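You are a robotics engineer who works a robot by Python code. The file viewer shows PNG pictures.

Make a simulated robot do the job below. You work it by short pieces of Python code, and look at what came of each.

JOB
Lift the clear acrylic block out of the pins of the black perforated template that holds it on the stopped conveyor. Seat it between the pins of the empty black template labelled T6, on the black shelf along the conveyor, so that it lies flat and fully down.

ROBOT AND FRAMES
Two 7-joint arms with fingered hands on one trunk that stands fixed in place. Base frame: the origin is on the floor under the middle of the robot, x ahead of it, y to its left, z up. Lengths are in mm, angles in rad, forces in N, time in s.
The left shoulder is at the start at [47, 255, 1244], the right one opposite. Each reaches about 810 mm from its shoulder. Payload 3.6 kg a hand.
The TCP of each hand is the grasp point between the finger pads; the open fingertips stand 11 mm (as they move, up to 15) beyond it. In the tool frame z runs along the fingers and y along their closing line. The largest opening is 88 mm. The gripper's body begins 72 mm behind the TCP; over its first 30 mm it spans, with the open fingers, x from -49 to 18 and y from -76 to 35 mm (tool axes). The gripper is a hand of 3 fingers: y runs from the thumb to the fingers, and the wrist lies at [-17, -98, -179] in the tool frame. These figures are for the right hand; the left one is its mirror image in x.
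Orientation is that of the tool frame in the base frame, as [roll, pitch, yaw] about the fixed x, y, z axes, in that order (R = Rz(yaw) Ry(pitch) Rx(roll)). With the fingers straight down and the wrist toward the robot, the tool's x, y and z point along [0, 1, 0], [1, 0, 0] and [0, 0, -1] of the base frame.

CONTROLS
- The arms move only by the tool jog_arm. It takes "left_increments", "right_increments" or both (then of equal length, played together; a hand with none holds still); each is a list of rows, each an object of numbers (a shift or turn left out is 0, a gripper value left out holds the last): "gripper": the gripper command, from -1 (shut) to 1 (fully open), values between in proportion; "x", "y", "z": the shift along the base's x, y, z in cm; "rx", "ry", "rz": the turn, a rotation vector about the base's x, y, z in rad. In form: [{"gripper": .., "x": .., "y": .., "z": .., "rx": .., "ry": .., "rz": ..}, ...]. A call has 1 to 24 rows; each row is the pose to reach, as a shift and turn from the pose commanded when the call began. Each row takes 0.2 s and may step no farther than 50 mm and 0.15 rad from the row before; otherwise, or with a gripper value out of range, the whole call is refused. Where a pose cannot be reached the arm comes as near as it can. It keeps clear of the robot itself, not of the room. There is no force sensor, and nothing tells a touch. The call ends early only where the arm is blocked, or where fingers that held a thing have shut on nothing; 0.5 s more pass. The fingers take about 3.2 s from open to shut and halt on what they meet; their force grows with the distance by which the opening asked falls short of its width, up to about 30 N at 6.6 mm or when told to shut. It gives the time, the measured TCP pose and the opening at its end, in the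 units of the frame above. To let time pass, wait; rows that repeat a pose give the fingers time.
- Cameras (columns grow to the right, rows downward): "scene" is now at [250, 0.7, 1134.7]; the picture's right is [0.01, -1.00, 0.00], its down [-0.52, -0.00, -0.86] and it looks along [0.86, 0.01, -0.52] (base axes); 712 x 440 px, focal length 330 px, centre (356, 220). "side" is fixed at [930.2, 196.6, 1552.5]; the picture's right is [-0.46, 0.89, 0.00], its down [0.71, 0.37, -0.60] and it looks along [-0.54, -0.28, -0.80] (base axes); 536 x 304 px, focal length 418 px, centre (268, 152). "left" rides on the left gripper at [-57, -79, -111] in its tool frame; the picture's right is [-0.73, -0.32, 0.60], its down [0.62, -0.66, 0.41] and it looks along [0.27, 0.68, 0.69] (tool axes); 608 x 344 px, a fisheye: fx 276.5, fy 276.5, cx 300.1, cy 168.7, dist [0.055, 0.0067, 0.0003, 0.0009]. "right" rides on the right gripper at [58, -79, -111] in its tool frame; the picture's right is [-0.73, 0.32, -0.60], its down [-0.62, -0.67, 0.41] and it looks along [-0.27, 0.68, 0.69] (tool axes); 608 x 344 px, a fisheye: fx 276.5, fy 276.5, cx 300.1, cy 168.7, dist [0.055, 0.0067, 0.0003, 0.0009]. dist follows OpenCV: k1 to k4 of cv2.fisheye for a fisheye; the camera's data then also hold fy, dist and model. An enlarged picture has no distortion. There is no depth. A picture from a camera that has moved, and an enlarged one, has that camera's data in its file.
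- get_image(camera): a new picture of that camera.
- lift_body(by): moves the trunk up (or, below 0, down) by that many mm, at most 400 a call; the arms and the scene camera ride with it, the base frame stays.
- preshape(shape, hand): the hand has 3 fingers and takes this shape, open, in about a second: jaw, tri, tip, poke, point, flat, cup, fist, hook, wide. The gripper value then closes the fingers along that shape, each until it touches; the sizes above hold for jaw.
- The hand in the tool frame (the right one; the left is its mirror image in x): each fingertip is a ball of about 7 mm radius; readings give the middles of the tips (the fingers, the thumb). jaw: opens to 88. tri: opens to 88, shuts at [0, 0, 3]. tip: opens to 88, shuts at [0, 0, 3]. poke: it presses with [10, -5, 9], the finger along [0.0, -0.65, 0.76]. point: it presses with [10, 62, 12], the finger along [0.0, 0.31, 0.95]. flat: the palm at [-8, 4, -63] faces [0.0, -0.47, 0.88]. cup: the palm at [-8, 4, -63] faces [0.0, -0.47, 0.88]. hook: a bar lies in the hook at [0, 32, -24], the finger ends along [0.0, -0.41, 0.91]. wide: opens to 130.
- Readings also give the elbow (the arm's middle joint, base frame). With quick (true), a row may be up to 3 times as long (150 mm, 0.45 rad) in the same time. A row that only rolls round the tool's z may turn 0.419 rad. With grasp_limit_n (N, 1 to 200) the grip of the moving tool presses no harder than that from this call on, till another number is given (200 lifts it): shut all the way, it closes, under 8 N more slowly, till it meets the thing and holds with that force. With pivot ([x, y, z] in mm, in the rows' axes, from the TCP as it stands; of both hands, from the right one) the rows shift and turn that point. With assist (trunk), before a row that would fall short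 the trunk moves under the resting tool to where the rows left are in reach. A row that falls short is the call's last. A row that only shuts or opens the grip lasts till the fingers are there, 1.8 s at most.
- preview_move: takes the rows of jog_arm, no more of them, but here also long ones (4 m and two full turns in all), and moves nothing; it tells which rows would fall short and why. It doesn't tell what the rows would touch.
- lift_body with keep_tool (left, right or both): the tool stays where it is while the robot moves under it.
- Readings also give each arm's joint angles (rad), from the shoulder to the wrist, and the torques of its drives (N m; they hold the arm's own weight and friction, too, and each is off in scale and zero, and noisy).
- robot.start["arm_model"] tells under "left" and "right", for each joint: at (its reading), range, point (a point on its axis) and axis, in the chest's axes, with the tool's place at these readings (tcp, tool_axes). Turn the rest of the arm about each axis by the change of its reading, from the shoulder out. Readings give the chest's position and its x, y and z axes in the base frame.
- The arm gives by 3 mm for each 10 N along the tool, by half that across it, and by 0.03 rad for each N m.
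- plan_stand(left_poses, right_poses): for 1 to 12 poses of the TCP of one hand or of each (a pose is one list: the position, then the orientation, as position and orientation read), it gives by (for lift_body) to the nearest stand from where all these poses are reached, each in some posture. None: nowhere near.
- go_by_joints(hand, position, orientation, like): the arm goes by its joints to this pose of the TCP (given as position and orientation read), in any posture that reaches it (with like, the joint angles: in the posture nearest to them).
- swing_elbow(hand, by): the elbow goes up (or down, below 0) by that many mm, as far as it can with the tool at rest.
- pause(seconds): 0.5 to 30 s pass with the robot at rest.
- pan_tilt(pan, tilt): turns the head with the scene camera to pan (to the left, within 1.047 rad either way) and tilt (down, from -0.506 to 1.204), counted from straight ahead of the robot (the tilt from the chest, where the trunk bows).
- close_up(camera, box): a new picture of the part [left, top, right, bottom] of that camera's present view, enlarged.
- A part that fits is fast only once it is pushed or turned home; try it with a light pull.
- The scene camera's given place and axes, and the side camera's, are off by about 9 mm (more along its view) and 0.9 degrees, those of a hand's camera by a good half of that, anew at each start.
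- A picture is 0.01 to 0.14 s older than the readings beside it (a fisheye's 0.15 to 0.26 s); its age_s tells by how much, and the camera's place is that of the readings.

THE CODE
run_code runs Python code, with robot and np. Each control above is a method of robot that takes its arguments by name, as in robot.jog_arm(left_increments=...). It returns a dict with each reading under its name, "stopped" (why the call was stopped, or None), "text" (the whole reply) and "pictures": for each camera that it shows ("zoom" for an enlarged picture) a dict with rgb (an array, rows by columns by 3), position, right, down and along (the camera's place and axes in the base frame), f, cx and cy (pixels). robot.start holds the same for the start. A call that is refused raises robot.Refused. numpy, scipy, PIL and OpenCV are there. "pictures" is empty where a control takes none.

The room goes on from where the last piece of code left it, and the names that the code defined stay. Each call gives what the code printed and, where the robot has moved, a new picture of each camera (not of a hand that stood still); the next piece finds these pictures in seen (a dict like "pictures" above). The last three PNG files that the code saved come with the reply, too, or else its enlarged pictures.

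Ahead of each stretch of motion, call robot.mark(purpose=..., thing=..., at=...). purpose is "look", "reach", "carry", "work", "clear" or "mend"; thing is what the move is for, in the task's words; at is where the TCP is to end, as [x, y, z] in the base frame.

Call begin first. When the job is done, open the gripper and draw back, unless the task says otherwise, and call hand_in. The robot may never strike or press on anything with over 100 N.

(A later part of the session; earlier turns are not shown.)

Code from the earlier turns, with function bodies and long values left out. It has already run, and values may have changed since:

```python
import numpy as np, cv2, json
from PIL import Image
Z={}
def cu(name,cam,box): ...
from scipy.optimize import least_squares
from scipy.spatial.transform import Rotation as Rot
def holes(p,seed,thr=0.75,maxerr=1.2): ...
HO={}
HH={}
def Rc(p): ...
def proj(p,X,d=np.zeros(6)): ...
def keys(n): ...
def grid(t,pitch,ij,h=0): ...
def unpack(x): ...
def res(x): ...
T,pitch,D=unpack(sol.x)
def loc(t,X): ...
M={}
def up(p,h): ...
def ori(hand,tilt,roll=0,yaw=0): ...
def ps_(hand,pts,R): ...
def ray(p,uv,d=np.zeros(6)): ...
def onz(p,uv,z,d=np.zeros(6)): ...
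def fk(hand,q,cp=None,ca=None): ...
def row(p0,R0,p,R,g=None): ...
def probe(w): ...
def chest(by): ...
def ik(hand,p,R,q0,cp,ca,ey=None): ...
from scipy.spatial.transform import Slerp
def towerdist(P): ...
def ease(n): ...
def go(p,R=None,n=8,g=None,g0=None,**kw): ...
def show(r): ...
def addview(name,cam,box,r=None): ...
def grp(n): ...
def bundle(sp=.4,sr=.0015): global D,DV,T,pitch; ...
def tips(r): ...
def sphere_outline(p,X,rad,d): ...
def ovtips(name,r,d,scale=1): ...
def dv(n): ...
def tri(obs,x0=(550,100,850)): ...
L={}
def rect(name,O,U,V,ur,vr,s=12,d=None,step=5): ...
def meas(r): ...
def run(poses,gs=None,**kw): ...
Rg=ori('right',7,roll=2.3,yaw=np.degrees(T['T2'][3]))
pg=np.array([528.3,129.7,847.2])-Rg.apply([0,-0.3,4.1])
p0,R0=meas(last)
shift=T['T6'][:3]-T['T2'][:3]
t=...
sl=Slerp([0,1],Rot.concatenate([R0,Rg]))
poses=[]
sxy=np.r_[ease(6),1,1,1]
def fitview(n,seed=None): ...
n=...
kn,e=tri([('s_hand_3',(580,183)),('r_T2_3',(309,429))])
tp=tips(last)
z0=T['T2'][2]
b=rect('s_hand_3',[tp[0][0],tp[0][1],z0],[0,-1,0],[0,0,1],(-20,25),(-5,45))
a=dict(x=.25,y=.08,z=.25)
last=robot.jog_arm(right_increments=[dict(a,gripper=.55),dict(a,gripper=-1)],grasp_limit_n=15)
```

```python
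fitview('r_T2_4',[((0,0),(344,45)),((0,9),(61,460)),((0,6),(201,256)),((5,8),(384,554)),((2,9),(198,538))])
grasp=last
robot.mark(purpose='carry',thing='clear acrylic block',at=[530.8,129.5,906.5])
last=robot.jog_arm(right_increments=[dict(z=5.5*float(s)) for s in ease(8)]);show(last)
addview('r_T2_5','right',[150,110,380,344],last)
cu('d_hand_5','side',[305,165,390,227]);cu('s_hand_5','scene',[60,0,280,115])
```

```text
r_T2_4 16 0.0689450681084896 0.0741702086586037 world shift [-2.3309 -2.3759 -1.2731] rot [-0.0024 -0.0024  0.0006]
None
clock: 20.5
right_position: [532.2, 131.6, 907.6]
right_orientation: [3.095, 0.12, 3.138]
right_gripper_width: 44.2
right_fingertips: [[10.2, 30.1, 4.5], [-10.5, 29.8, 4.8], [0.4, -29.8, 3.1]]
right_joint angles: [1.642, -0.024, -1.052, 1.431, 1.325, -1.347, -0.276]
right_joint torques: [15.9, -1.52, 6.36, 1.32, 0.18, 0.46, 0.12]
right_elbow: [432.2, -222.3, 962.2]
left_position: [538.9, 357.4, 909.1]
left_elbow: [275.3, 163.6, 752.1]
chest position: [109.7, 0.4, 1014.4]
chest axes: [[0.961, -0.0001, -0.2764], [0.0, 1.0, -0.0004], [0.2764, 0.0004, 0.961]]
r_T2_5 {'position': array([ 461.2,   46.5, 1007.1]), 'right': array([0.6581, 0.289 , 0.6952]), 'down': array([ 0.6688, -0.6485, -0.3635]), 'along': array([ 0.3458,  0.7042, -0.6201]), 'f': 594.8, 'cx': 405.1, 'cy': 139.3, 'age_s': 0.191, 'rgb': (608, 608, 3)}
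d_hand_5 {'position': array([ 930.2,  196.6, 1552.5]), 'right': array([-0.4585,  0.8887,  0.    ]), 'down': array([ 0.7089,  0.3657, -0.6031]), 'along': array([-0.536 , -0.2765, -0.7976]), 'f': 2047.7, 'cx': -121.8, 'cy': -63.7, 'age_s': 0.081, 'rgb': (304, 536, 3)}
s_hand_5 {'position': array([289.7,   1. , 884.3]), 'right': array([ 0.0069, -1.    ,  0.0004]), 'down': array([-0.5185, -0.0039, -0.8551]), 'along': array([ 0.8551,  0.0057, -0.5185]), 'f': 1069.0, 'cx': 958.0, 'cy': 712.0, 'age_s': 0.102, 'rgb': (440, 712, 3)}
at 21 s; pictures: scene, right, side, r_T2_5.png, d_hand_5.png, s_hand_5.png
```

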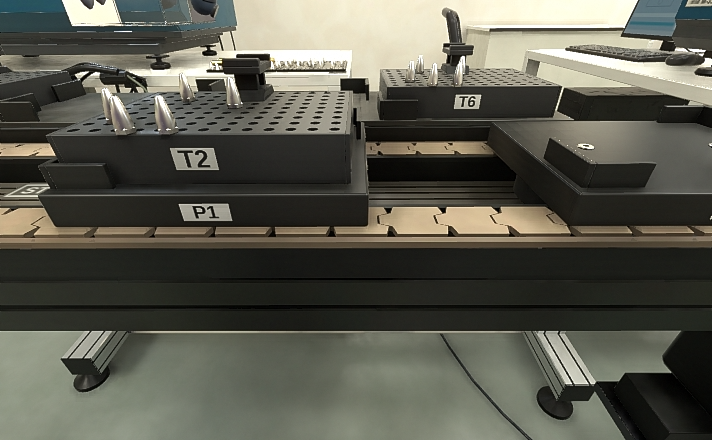

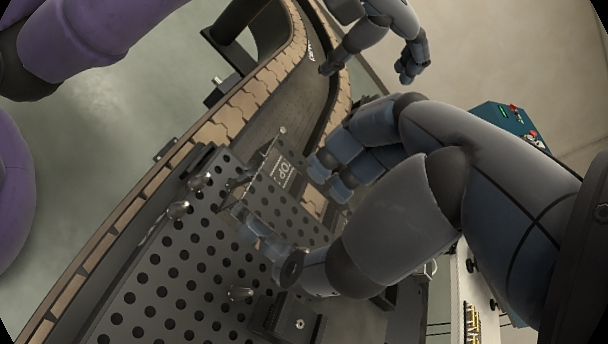

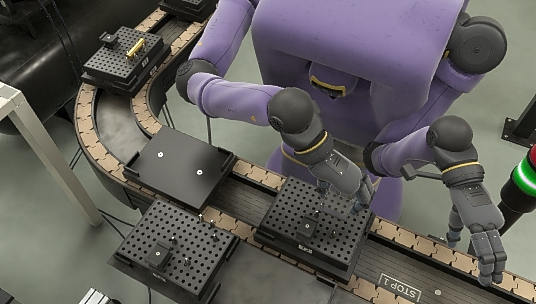

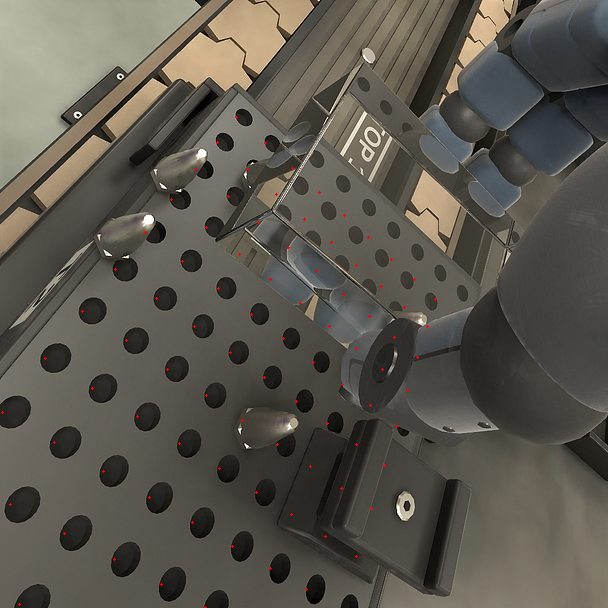

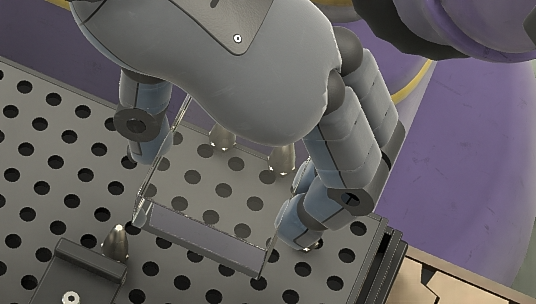

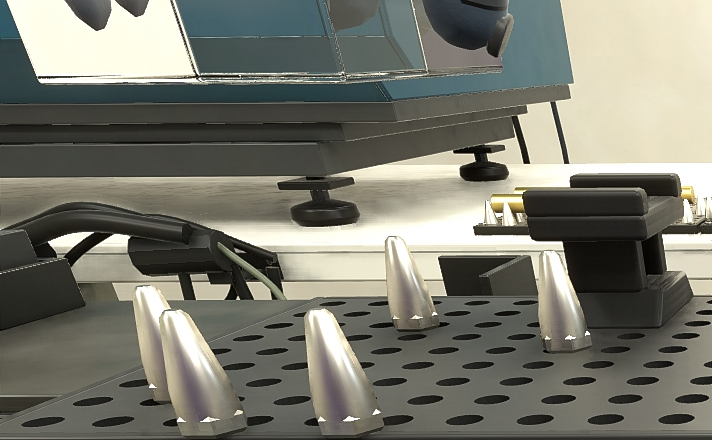

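```python
d=T['T6'][:3]-T['T2'][:3]+[-0.3,0,0];d[2]=-21.5
p0,R0=meas(last)
n=13;rows=[]
for k,s in enumerate(ease(n)):
    u=np.clip((k+1-6)/7,0,1);u=u*u*(3-2*u)
    rows.append(dict(x=float(d[0]*s/10),y=float(d[1]*s/10),z=float(d[2]*u/10)))
t=robot.preview_move(right_increments=rows)['text'];assert 'every row is in reach' in t,t
robot.mark(purpose='carry',thing='clear acrylic block to template T6',at=[float(v) for v in p0+d])
last=robot.jog_arm(right_increments=rows);show(last)
sd=addview('r_T6_6','right',[150,110,380,344],last)
cu('d_hand_6','side',[150,195,235,265]);cu('s_hand_6','scene',[375,10,505,100])
```

```text
None
clock: 23.6
right_position: [699.7, -83.1, 883.8]
right_orientation: [3.095, 0.12, 3.138]
right_gripper_width: 44.3
right_fingertips: [[10.2, 30.1, 4.5], [-10.5, 29.8, 4.8], [0.4, -29.8, 3.1]]
right_joint angles: [1.681, 0.195, -0.866, 0.843, 1.522, -1.485, -1.058]
right_joint torques: [18.97, 0.36, 4.3, 2.99, 0.52, 0.25, 0.14]
right_elbow: [437.5, -293.8, 979.4]
left_position: [538.9, 356.9, 909.4]
left_elbow: [275.3, 163.6, 752.1]
chest position: [108.8, -0.1, 1015.2]
chest axes: [[0.961, 0.0, -0.2767], [0.0, 1.0, 0.0001], [0.2767, -0.0001, 0.961]]
r_T6_6 {'position': array([ 628.9, -166.2,  984.6]), 'right': array([0.6576, 0.2877, 0.6963]), 'down': array([ 0.6696, -0.6468, -0.3651]), 'along': array([ 0.3453,  0.7063, -0.6179]), 'f': 594.8, 'cx': 405.1, 'cy': 139.3, 'age_s': 0.202, 'rgb': (608, 608, 3)}
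d_hand_6 {'position': array([ 930.2,  196.6, 1552.5]), 'right': array([-0.4585,  0.8887,  0.    ]), 'down': array([ 0.7089,  0.3657, -0.6031]), 'along': array([-0.536 , -0.2765, -0.7976]), 'f': 1813.6, 'cx': 595.9, 'cy': -186.7, 'age_s': 0.092, 'rgb': (304, 536, 3)}
s_hand_6 {'position': array([289.9,   0.6, 884.2]), 'right': array([ 0.0069, -1.    , -0.0001]), 'down': array([-0.5187, -0.0035, -0.8549]), 'along': array([ 0.8549,  0.006 , -0.5187]), 'f': 1614.9, 'cx': -54.7, 'cy': 1026.7, 'age_s': 0.113, 'rgb': (440, 712, 3)}
at 24 s; pictures: scene, right, side, r_T6_6.png, d_hand_6.png, s_hand_6.png
```

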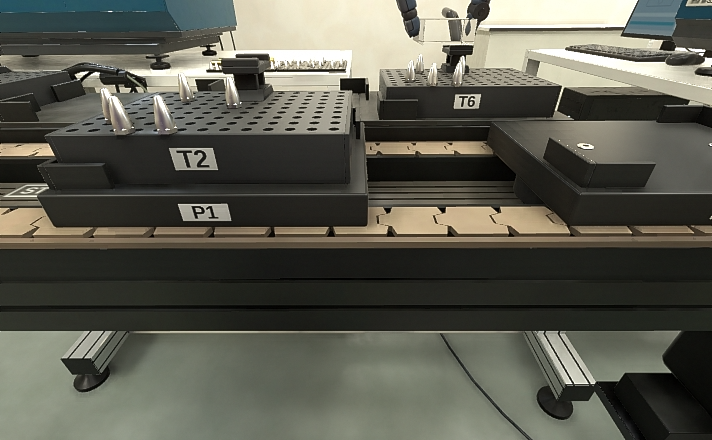

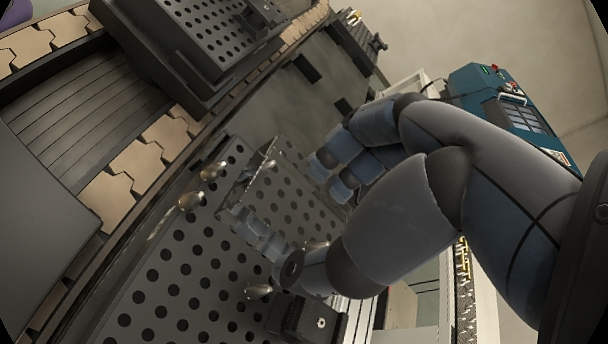

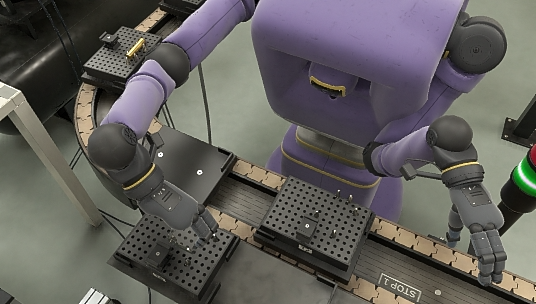

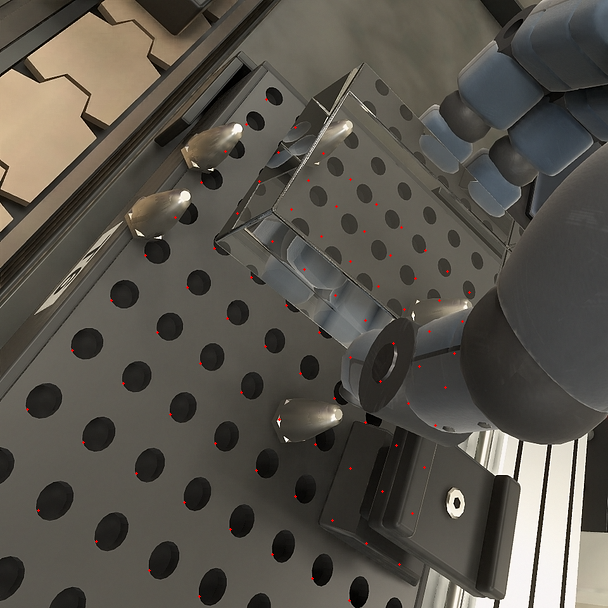

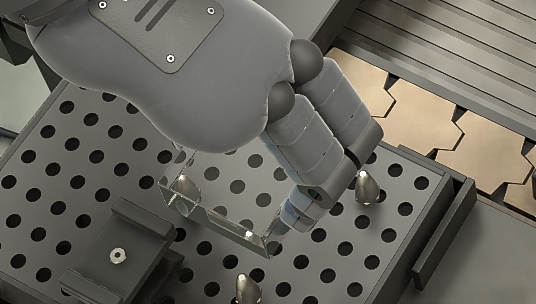

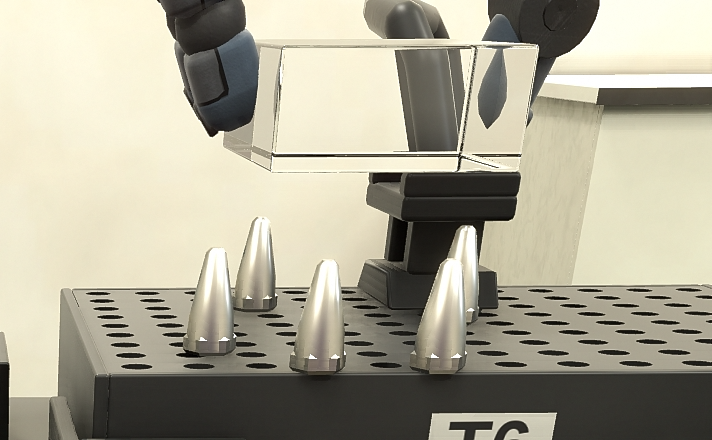

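```python
def keys(n):
    if n.count('_')>1 and n[2:4]=='T6' and n[0]=='r': return [k for k in HO[n] if k[1]>=7 or k[0]==0]
    return [k for k in HO[n] if not (n[2:4]=='T2' and k[1]<=6 and k[0]<=7 and k[1]>=1)]
fitview('r_T6_6',[((0,0),(273,96)),((0,9),(44,400)),((0,7),(124,294)),((5,8),(283,544)),((2,10),(111,531))])
def campose(n):
    p=Z[n];d=dv(n);return p['position']+Rc(p)@d[:3],Rc(p)@Rot.from_rotvec(d[3:]).as_matrix()
def scenefix(n):
    Z['s_T6_'+n.split('_')[2]]=Z[n];m='s_T6_'+n.split('_')[2];p=Z[n];t=T['T6']
    ks=[(0,0),(0,8),(5,0),(5,8)];seed=list(zip(ks,[tuple(u) for u in proj(p,grid(t,pitch,ks),DV['s2'])]))
    h,_,e=holes(p,seed);ks=list(h)
    s=least_squares(lambda d:np.r_[((proj(p,grid(t,pitch,ks),d)-np.array([h[k] for k in ks]))/.3).ravel(),(d-DV['s2'])/[1,1,1,.001,.001,.001]],DV['s2'],x_scale='jac')
    DV[grp(n)]=s.x;print('scene',len(ks),e,s.x-DV['s2'])
scenefix('s_hand_6')
c4,R4=campose('r_T2_4');c6,R6=campose('r_T6_6')
BD=np.array([69.6,49.8,21.4])
CN={'nl':(-1,1,1),'nr':(-1,-1,1),'fl':(1,1,1),'fr':(1,-1,1),'nlb':(-1,1,0),'nrb':(-1,-1,0),'flb':(1,1,0),'frb':(1,-1,0)}
def corner(x,k): return x[:3]+Rot.from_rotvec(x[3:]).apply(np.array(CN[k])*BD*[.5,.5,1])
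def fitblock(obs,x0):
    s=least_squares(lambda x:np.concatenate([proj(Z[n],corner(x,k),dv(n))[0]-uv for n,k,uv in obs]),np.r_[x0,0,0,0],x_scale='jac');print('res',s.fun.round(1));return s.x
b2=np.array([523.85,129.7,T['T2'][2]])
print('by hand cam',R6@R4.T@(b2-c4)+c6,Rot.from_matrix(R6@R4.T).as_rotvec())
tgt=np.array([((M['P6','nearL'][0]+M['P6','nearR'][0])/2+M['P6','far'][0])/2,(M['P6','left'][1]+M['P6','right'][1])/2,T['T6'][2]]);print('target',tgt)
xb=fitblock([('r_T6_6','nl',(363,62)),('r_T6_6','nr',(273,210)),('r_T6_6','nrb',(215,240)),('r_T6_6','nlb',(312,98)),
('s_hand_6','nl',(279,45)),('s_hand_6','nr',(539,44)),('s_hand_6','nlb',(271,172)),('s_hand_6','nrb',(520,171)),('s_hand_6','flb',(223,146)),
('d_hand_6','fr',(157,183)),('d_hand_6','fl',(266,239)),('d_hand_6','flb',(269,259))],[692,-83,866]);print(xb, tgt-xb[:3])
```

```text
r_T6_6 22 0.11141161627883078 0.13219480154145302 world shift [ -1.465  -15.6655  -0.9146] rot [-0.0007  0.0001 -0.0001]
scene 57 0.11396618989318719 [ 0.0304 -0.0855 -0.2908  0.0001 -0.      0.    ]
by hand cam [692.486  -96.0381 865.8805] [0.002  0.0018 0.0005]
target [691.7292 -83.1776 829.5652]
res [ 10.3 -14.3  23.3 -19.5  27.9 -18.6  12.6 -14.1  22.2  14.7  12.6  18.7  16.   10.3   8.4  13.4   1.3   0.7  -6.    5.9  -7.7  -1.9  -2.8   2.4]
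[694.7467 -85.9037 864.8244   0.018   -0.0327   0.043 ] [ -3.0175   2.7261 -35.2592]
at 24 s; pictures: none, as the robot has not moved
```

```python
fitview('r_T6_6',[((0,0),(273,96)),((0,8),(44,400)),((0,6),(124,294)),((5,7),(283,544)),((2,9),(111,531))][:1]+[((0,8),(44,400)),((5,8),(283,544)),((2,9),(111,531)),((4,5),(309,368))])
c6,R6=campose('r_T6_6')
print('by hand cam',R6@R4.T@(b2-c4)+c6,Rot.from_matrix(R6@R4.T).as_rotvec())
xb=fitblock([('r_T6_6','nl',(363,62)),('r_T6_6','nr',(273,210)),('r_T6_6','nrb',(215,240)),('r_T6_6','nlb',(312,98)),
('s_hand_6','nl',(279,45)),('s_hand_6','nr',(539,44)),('s_hand_6','nlb',(271,172)),('s_hand_6','nrb',(520,171)),('s_hand_6','flb',(223,146)),
('d_hand_6','fr',(157,183)),('d_hand_6','fl',(266,239)),('d_hand_6','flb',(269,259))],[692,-83,866]);print(xb, tgt-xb[:3])
```

```text
r_T6_6 19 0.11522400700667088 0.1401063852839265 world shift [-1.4641 -2.3898 -0.9115] rot [-0.0007  0.     -0.0002]
by hand cam [692.5027 -82.7689 865.8877] [0.002  0.0017 0.0004]
res [ 1.2 -1.2  0.3 -0.4  0.   0.6 -0.5 -0.7  2.7  2.5 -0.8  0.7 -0.1 -0.5 -1.6 -2.  -1.2  0.8  0.3 -0.1 -3.9 -2.4  0.8  0.2]
[692.2205 -83.666  866.4002  -0.0029  -0.0046   0.0005] [ -0.4913   0.4884 -36.835 ]
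at 24 s; pictures: none, as the robot has not moved
```

```python
robot.mark(purpose='carry',thing='clear acrylic block into the pins of template T6',at=[699.1,-83.1,847.3])
rows=[dict(x=-.06*min(1,2.5*float(s)),z=-3.05*float(s)) for s in ease(7)]
last=robot.jog_arm(right_increments=rows);show(last)
def handcheck(k):
    n=f'r_T6_{k}';addview(n,'right',[150,110,380,344],last)
    p=Z[n];ks=[(0,0),(0,8),(5,0),(5,8)]
    fitview(n,list(zip(ks,[tuple(u) for u in proj(p,grid(T['T6'],pitch,ks),DV['r6'])])))
    c,R=campose(n);b=R@R4.T@(b2-c4)+c
    print('by hand cam',b,Rot.from_matrix(R@R4.T).as_rotvec(),'to go',tgt-b)
handcheck(7)
cu('d_hand_7','side',[150,205,235,275]);cu('s_hand_7','scene',[380,25,495,105])
```

```text
None
clock: 25.4
right_position: [698.1, -83.1, 855.1]
right_orientation: [3.097, 0.119, 3.14]
right_gripper_width: 44.3
right_fingertips: [[10.2, 30.1, 4.5], [-10.5, 29.8, 4.8], [0.4, -29.8, 3.1]]
right_joint angles: [1.621, 0.204, -0.869, 0.867, 1.503, -1.449, -1.075]
right_joint torques: [18.4, -0.55, 4.63, 2.55, 0.55, 0.37, 0.02]
right_elbow: [431.0, -295.2, 960.1]
left_position: [538.9, 356.9, 909.4]
left_elbow: [275.3, 163.6, 752.1]
chest position: [108.8, -0.1, 1015.2]
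chest axes: [[0.961, 0.0, -0.2767], [0.0, 1.0, 0.0001], [0.2767, -0.0001, 0.961]]
r_T6_7 {'position': array([ 627.6, -166.4,  953.2]), 'right': array([0.6573, 0.2884, 0.6962]), 'down': array([ 0.6696, -0.6476, -0.3639]), 'along': array([ 0.346 ,  0.7054, -0.6187]), 'f': 594.8, 'cx': 405.1, 'cy': 139.3, 'age_s': 0.215, 'rgb': (608, 608, 3)}
r_T6_7 17 0.14432907926405802 0.1633499904415009 world shift [-0.6824 -1.4114  1.1237] rot [-0.0004 -0.0012  0.0003]
by hand cam [692.1777 -82.1132 836.5485] [ 0.0009 -0.0001  0.0005] to go [-0.4485 -1.0644 -6.9833]
d_hand_7 {'position': array([ 930.2,  196.6, 1552.5]), 'right': array([-0.4585,  0.8887,  0.    ]), 'down': array([ 0.7089,  0.3657, -0.6031]), 'along': array([-0.536 , -0.2765, -0.7976]), 'f': 1813.6, 'cx': 595.9, 'cy': -230.2, 'age_s': 0.105, 'rgb': (304, 536, 3)}
s_hand_7 {'position': array([289.9,   0.6, 884.2]), 'right': array([ 0.0069, -1.    , -0.0002]), 'down': array([-0.5187, -0.0035, -0.8549]), 'along': array([ 0.8549,  0.006 , -0.5187]), 'f': 1816.7, 'cx': -92.2, 'cy': 1072.5, 'age_s': 0.093, 'rgb': (440, 712, 3)}
at 25 s; pictures: scene, right, side, r_T6_7.png, d_hand_7.png, s_hand_7.png
```

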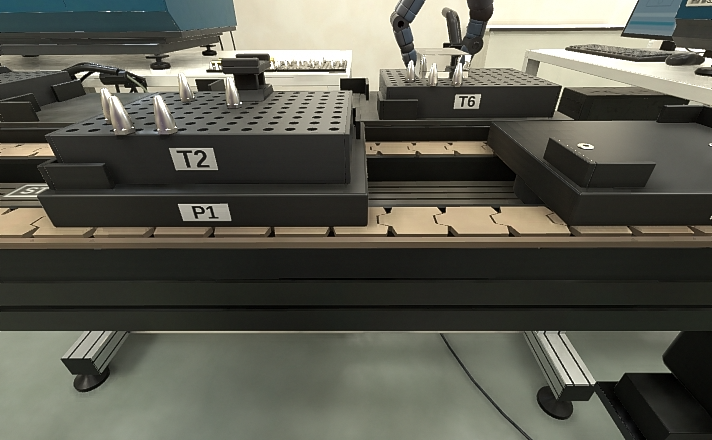

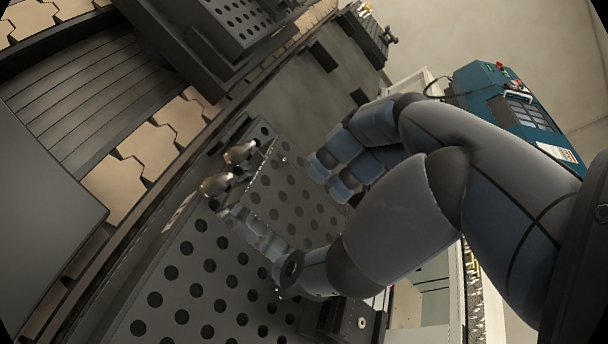

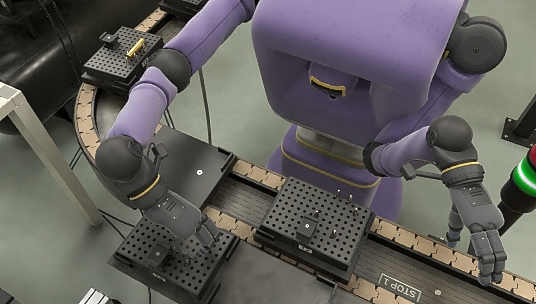

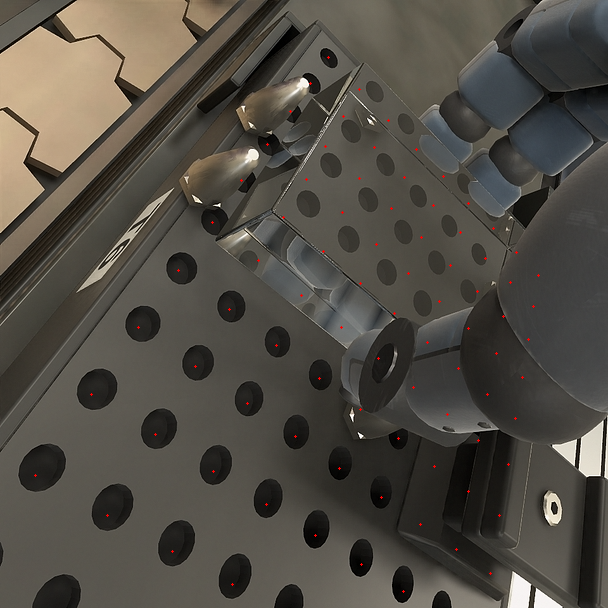

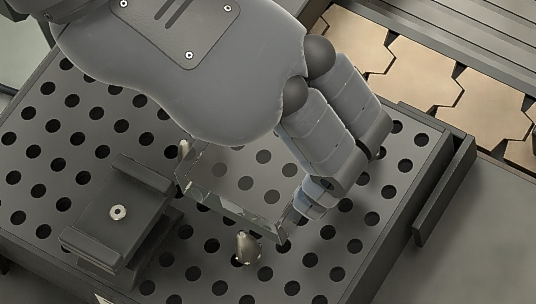

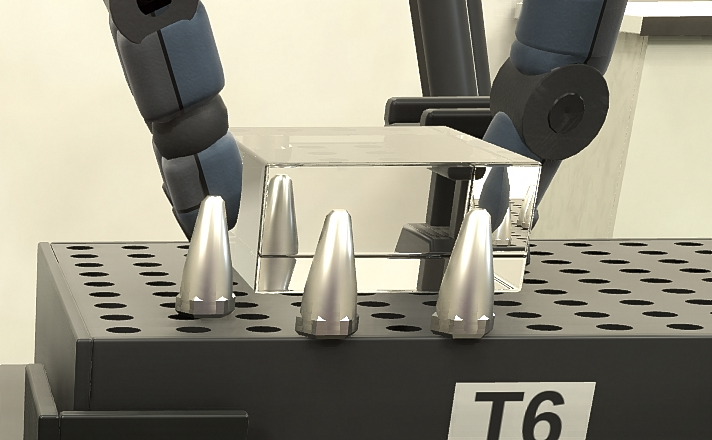

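```python
scenefix('s_hand_7')
xb=fitblock([('r_T6_7','nl',(363,62)),('r_T6_7','nr',(273,210)),('r_T6_7','nrb',(215,240)),('r_T6_7','nlb',(312,98)),
('s_hand_7','nl',(265,164)),('s_hand_7','nr',(542,162)),('s_hand_7','nlb',(255,293)),('s_hand_7','nrb',(521,292)),
('d_hand_7','fr',(174,173)),('d_hand_7','fl',(277,226)),('d_hand_7','flb',(281,245))],[692,-83,836]);print(xb, tgt-xb[:3])
e=tgt-xb[:3];assert np.abs(e[:2]).max()<1.6 and -8.5<e[2]<-5.5
d=np.array([(e[0]-.45)/2,(e[1]-1.06)/2,-8.6]);print(d)
robot.mark(purpose='carry',thing='clear acrylic block down onto template T6',at=[float(v) for v in meas(last)[0]+d])
rows=[dict(x=float(d[0]/10*min(1,3*s)),y=float(d[1]/10*min(1,3*s)),z=float(d[2]/10*s)) for s in ease(5)]
last=robot.jog_arm(right_increments=rows);show(last)
handcheck(8)
cu('d_hand_8','side',[150,205,235,275]);cu('s_hand_8','scene',[380,25,495,105])
```

```text
scene 41 0.12818808112916955 [-0.0215 -0.0754 -0.3108  0.0001 -0.     -0.0001]
res [-0.   0.3 -1.2  0.8 -1.5  1.  -1.8 -0.   0.3  0.8 -2.   0.4 -0.6 -1.5 -1.  -2.7 -0.4 -0.4 -1.8 -0.8  1.5  1.1]
[691.8895 -82.8588 836.0953  -0.002    0.0007   0.0005] [-0.1602 -0.3188 -6.5301]
[-0.3051 -0.6894 -8.6   ]
None
clock: 26.6
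right_position: [698.5, -82.3, 848.2]
right_orientation: [3.096, 0.12, 3.137]
right_gripper_width: 44.3
right_fingertips: [[10.2, 30.1, 4.5], [-10.5, 29.8, 4.8], [0.4, -29.8, 3.1]]
right_joint angles: [1.609, 0.206, -0.867, 0.867, 1.499, -1.44, -1.084]
right_joint torques: [16.12, -0.01, 3.61, 2.74, 0.38, 0.08, 0.11]
right_elbow: [431.0, -297.6, 954.4]
left_position: [538.7, 357.0, 909.6]
left_elbow: [275.3, 163.6, 752.1]
chest position: [108.5, -0.1, 1015.3]
chest axes: [[0.9611, 0.0, -0.2763], [0.0, 1.0, 0.0001], [0.2763, -0.0001, 0.9611]]
r_T6_8 {'position': array([ 628. , -166.3,  948.1]), 'right': array([0.6573, 0.2888, 0.6961]), 'down': array([ 0.6694, -0.6481, -0.3632]), 'along': array([ 0.3462,  0.7048, -0.6192]), 'f': 594.8, 'cx': 405.1, 'cy': 139.3, 'age_s': 0.213, 'rgb': (608, 608, 3)}
r_T6_8 17 0.25973428375836577 0.22926818466058313 world shift [-1.1467 -2.3519 -1.1029] rot [ 0.0018 -0.0026  0.0008]
by hand cam [692.2697 -82.7958 829.4468] [ 0.0023 -0.0016  0.0006] to go [-0.5405 -0.3818  0.1184]
d_hand_8 {'position': array([ 930.2,  196.6, 1552.5]), 'right': array([-0.4585,  0.8887,  0.    ]), 'down': array([ 0.7089,  0.3657, -0.6031]), 'along': array([-0.536 , -0.2765, -0.7976]), 'f': 1813.6, 'cx': 595.9, 'cy': -230.2, 'age_s': 0.103, 'rgb': (304, 536, 3)}
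s_hand_8 {'position': array([289.6,   0.6, 884.4]), 'right': array([ 0.0069, -1.    , -0.0001]), 'down': array([-0.5185, -0.0035, -0.8551]), 'along': array([ 0.8551,  0.006 , -0.5185]), 'f': 1816.7, 'cx': -92.2, 'cy': 1072.5, 'age_s': 0.091, 'rgb': (440, 712, 3)}
at 27 s; pictures: scene, right, side, r_T6_8.png, d_hand_8.png, s_hand_8.png
```

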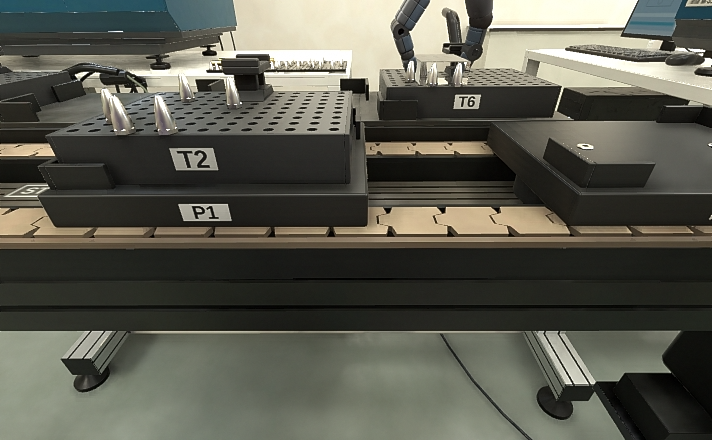

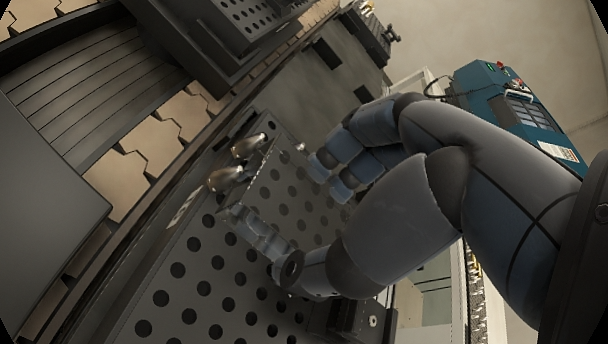

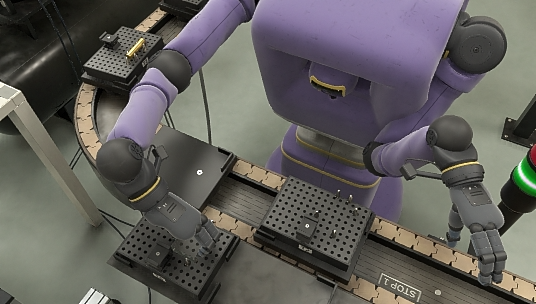

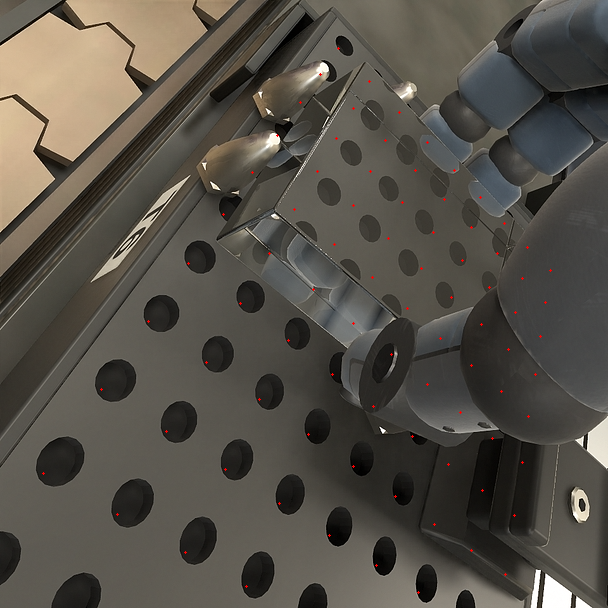

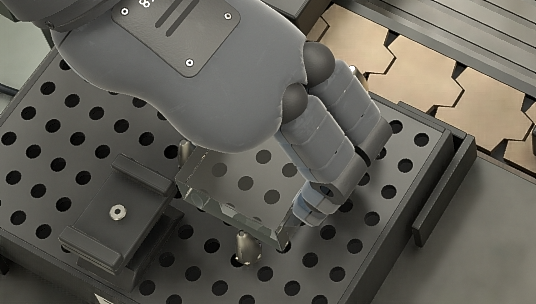

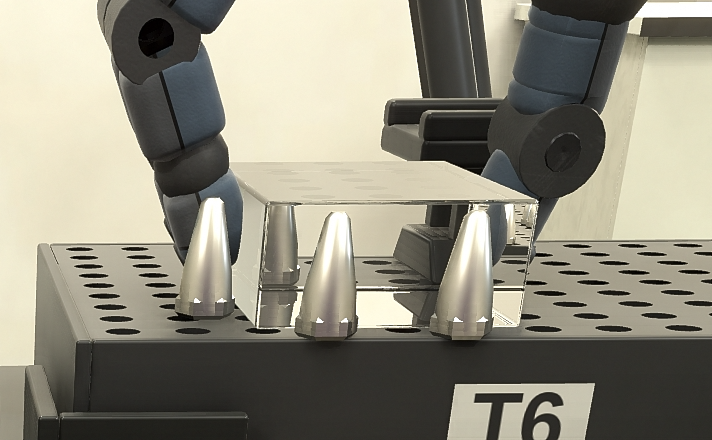

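```python
p0=meas(last)[0]
robot.mark(purpose='clear',thing='clear acrylic block',at=[float(v) for v in p0+[-50,0,100]])
rows=[dict(z=.12),dict(z=.12,gripper=.6)]
n=9
for k,s in enumerate(ease(n)):
    u=np.clip((k+1-3)/6,0,1);u=u*u*(3-2*u)
    rows.append(dict(x=float(-5*u),z=float(.12+9.88*s),gripper=float(.6+.4*u)))
t=robot.preview_move(right_increments=rows)['text'];assert 'every row is in reach' in t,t
last=robot.jog_arm(right_increments=rows);show(last)
cu('d_hand_9','side',[160,215,230,275]);cu('s_hand_9','scene',[380,25,495,105]);addview('r_T6_9','right',[150,190,330,344],last)
```

```text
None
clock: 29.8
right_position: [648.9, -84.8, 945.8]
right_orientation: [3.097, 0.118, 3.14]
right_gripper_width: 81.4
right_fingertips: [[10.2, 51.1, 3.9], [-10.6, 51.2, 4.0], [-0.1, -51.1, 0.9]]
right_joint angles: [1.696, 0.307, -0.84, 1.178, 1.566, -1.566, -0.798]
right_joint torques: [17.82, -0.32, 4.94, 1.61, 0.49, 0.23, 0.05]
right_elbow: [425.6, -327.4, 986.4]
left_position: [538.9, 356.9, 909.3]
left_elbow: [275.3, 163.6, 752.1]
chest position: [108.6, -0.2, 1015.3]
chest axes: [[0.961, 0.0001, -0.2764], [0.0, 1.0, 0.0002], [0.2764, -0.0002, 0.961]]
d_hand_9 {'position': array([ 930.2,  196.6, 1552.5]), 'right': array([-0.4585,  0.8887,  0.    ]), 'down': array([ 0.7089,  0.3657, -0.6031]), 'along': array([-0.536 , -0.2765, -0.7976]), 'f': 2115.9, 'cx': 637.9, 'cy': -319.2, 'age_s': 0.077, 'rgb': (304, 536, 3)}
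s_hand_9 {'position': array([289.7,   0.5, 884.4]), 'right': array([ 0.0069, -1.    , -0.0002]), 'down': array([-0.5186, -0.0034, -0.855 ]), 'along': array([ 0.855 ,  0.006 , -0.5186]), 'f': 1816.7, 'cx': -92.2, 'cy': 1072.5, 'age_s': 0.105, 'rgb': (440, 712, 3)}
r_T6_9 {'position': array([ 578.2, -168.3, 1047.1]), 'right': array([0.6598, 0.2863, 0.6948]), 'down': array([ 0.6668, -0.6494, -0.3655]), 'along': array([ 0.3465,  0.7044, -0.6194]), 'f': 762.8, 'cx': 514.5, 'cy': -26.1, 'age_s': 0.209, 'rgb': (608, 608, 3)}
at 30 s; pictures: scene, right, side, d_hand_9.png, s_hand_9.png, r_T6_9.png
```

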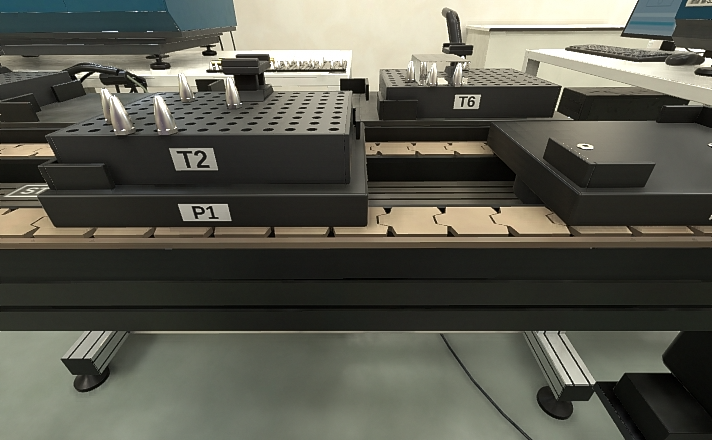

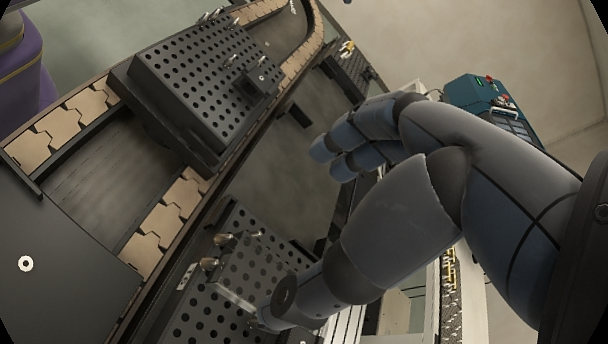

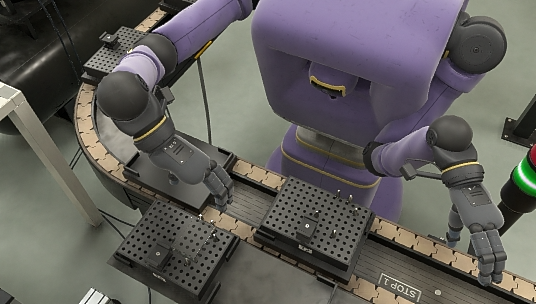

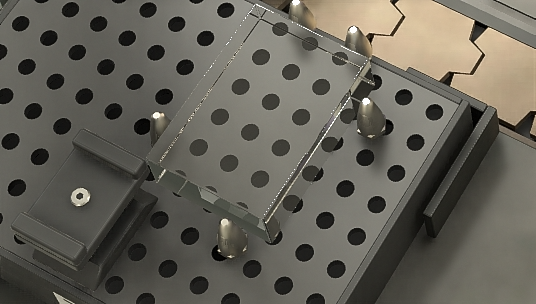

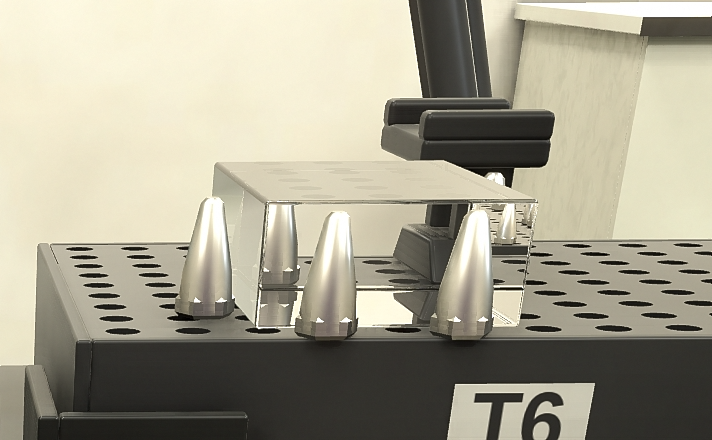

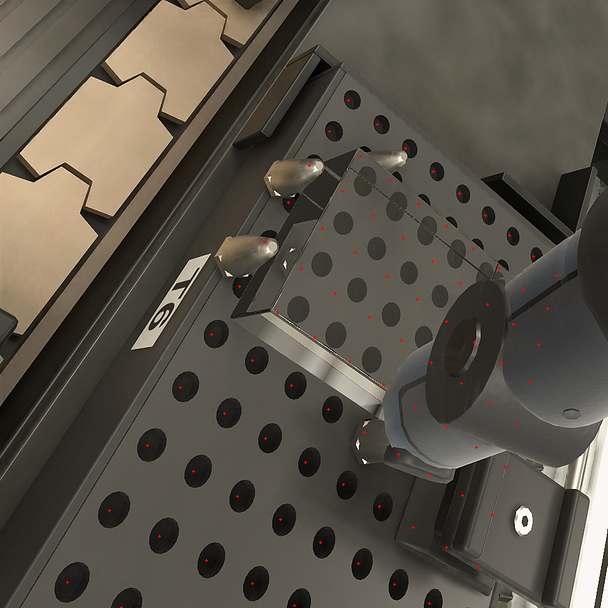

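```python
scenefix('s_hand_9')
for k,o in {'nl':[('s_hand_9',(265,202)),('d_hand_9',(368,57))],'nr':[('s_hand_9',(538,200)),('d_hand_9',(256,3))],'fl':[('s_hand_9',(214,162)),('d_hand_9',(266,222))],'fr':[('s_hand_9',(444,160)),('d_hand_9',(146,159))]}.items():
    X,e=tri(o);print(k,loc(T['T6'],X).round(2),'on T2 it was',L['B',k].round(2),round(e,1))
```

```text
scene 38 0.17071332375986834 [-0.1419 -0.1659 -0.3011  0.      0.0001  0.    ]
nl [  0.75 -25.09  22.02] on T2 it was [  0.79 -24.62  21.32] 1.1
nr [  0.62 -74.88  22.02] on T2 it was [  0.84 -74.38  21.46] 0.7
fl [ 70.84 -24.92  21.97] on T2 it was [ 69.82 -24.49  21.93] 2.6
fr [ 70.81 -74.87  22.13] on T2 it was [ 70.4  -74.26  21.46] 0.7
at 30 s; pictures: none, as the robot has not moved
```

Request:
hand_in()

```text
Handed in.
```

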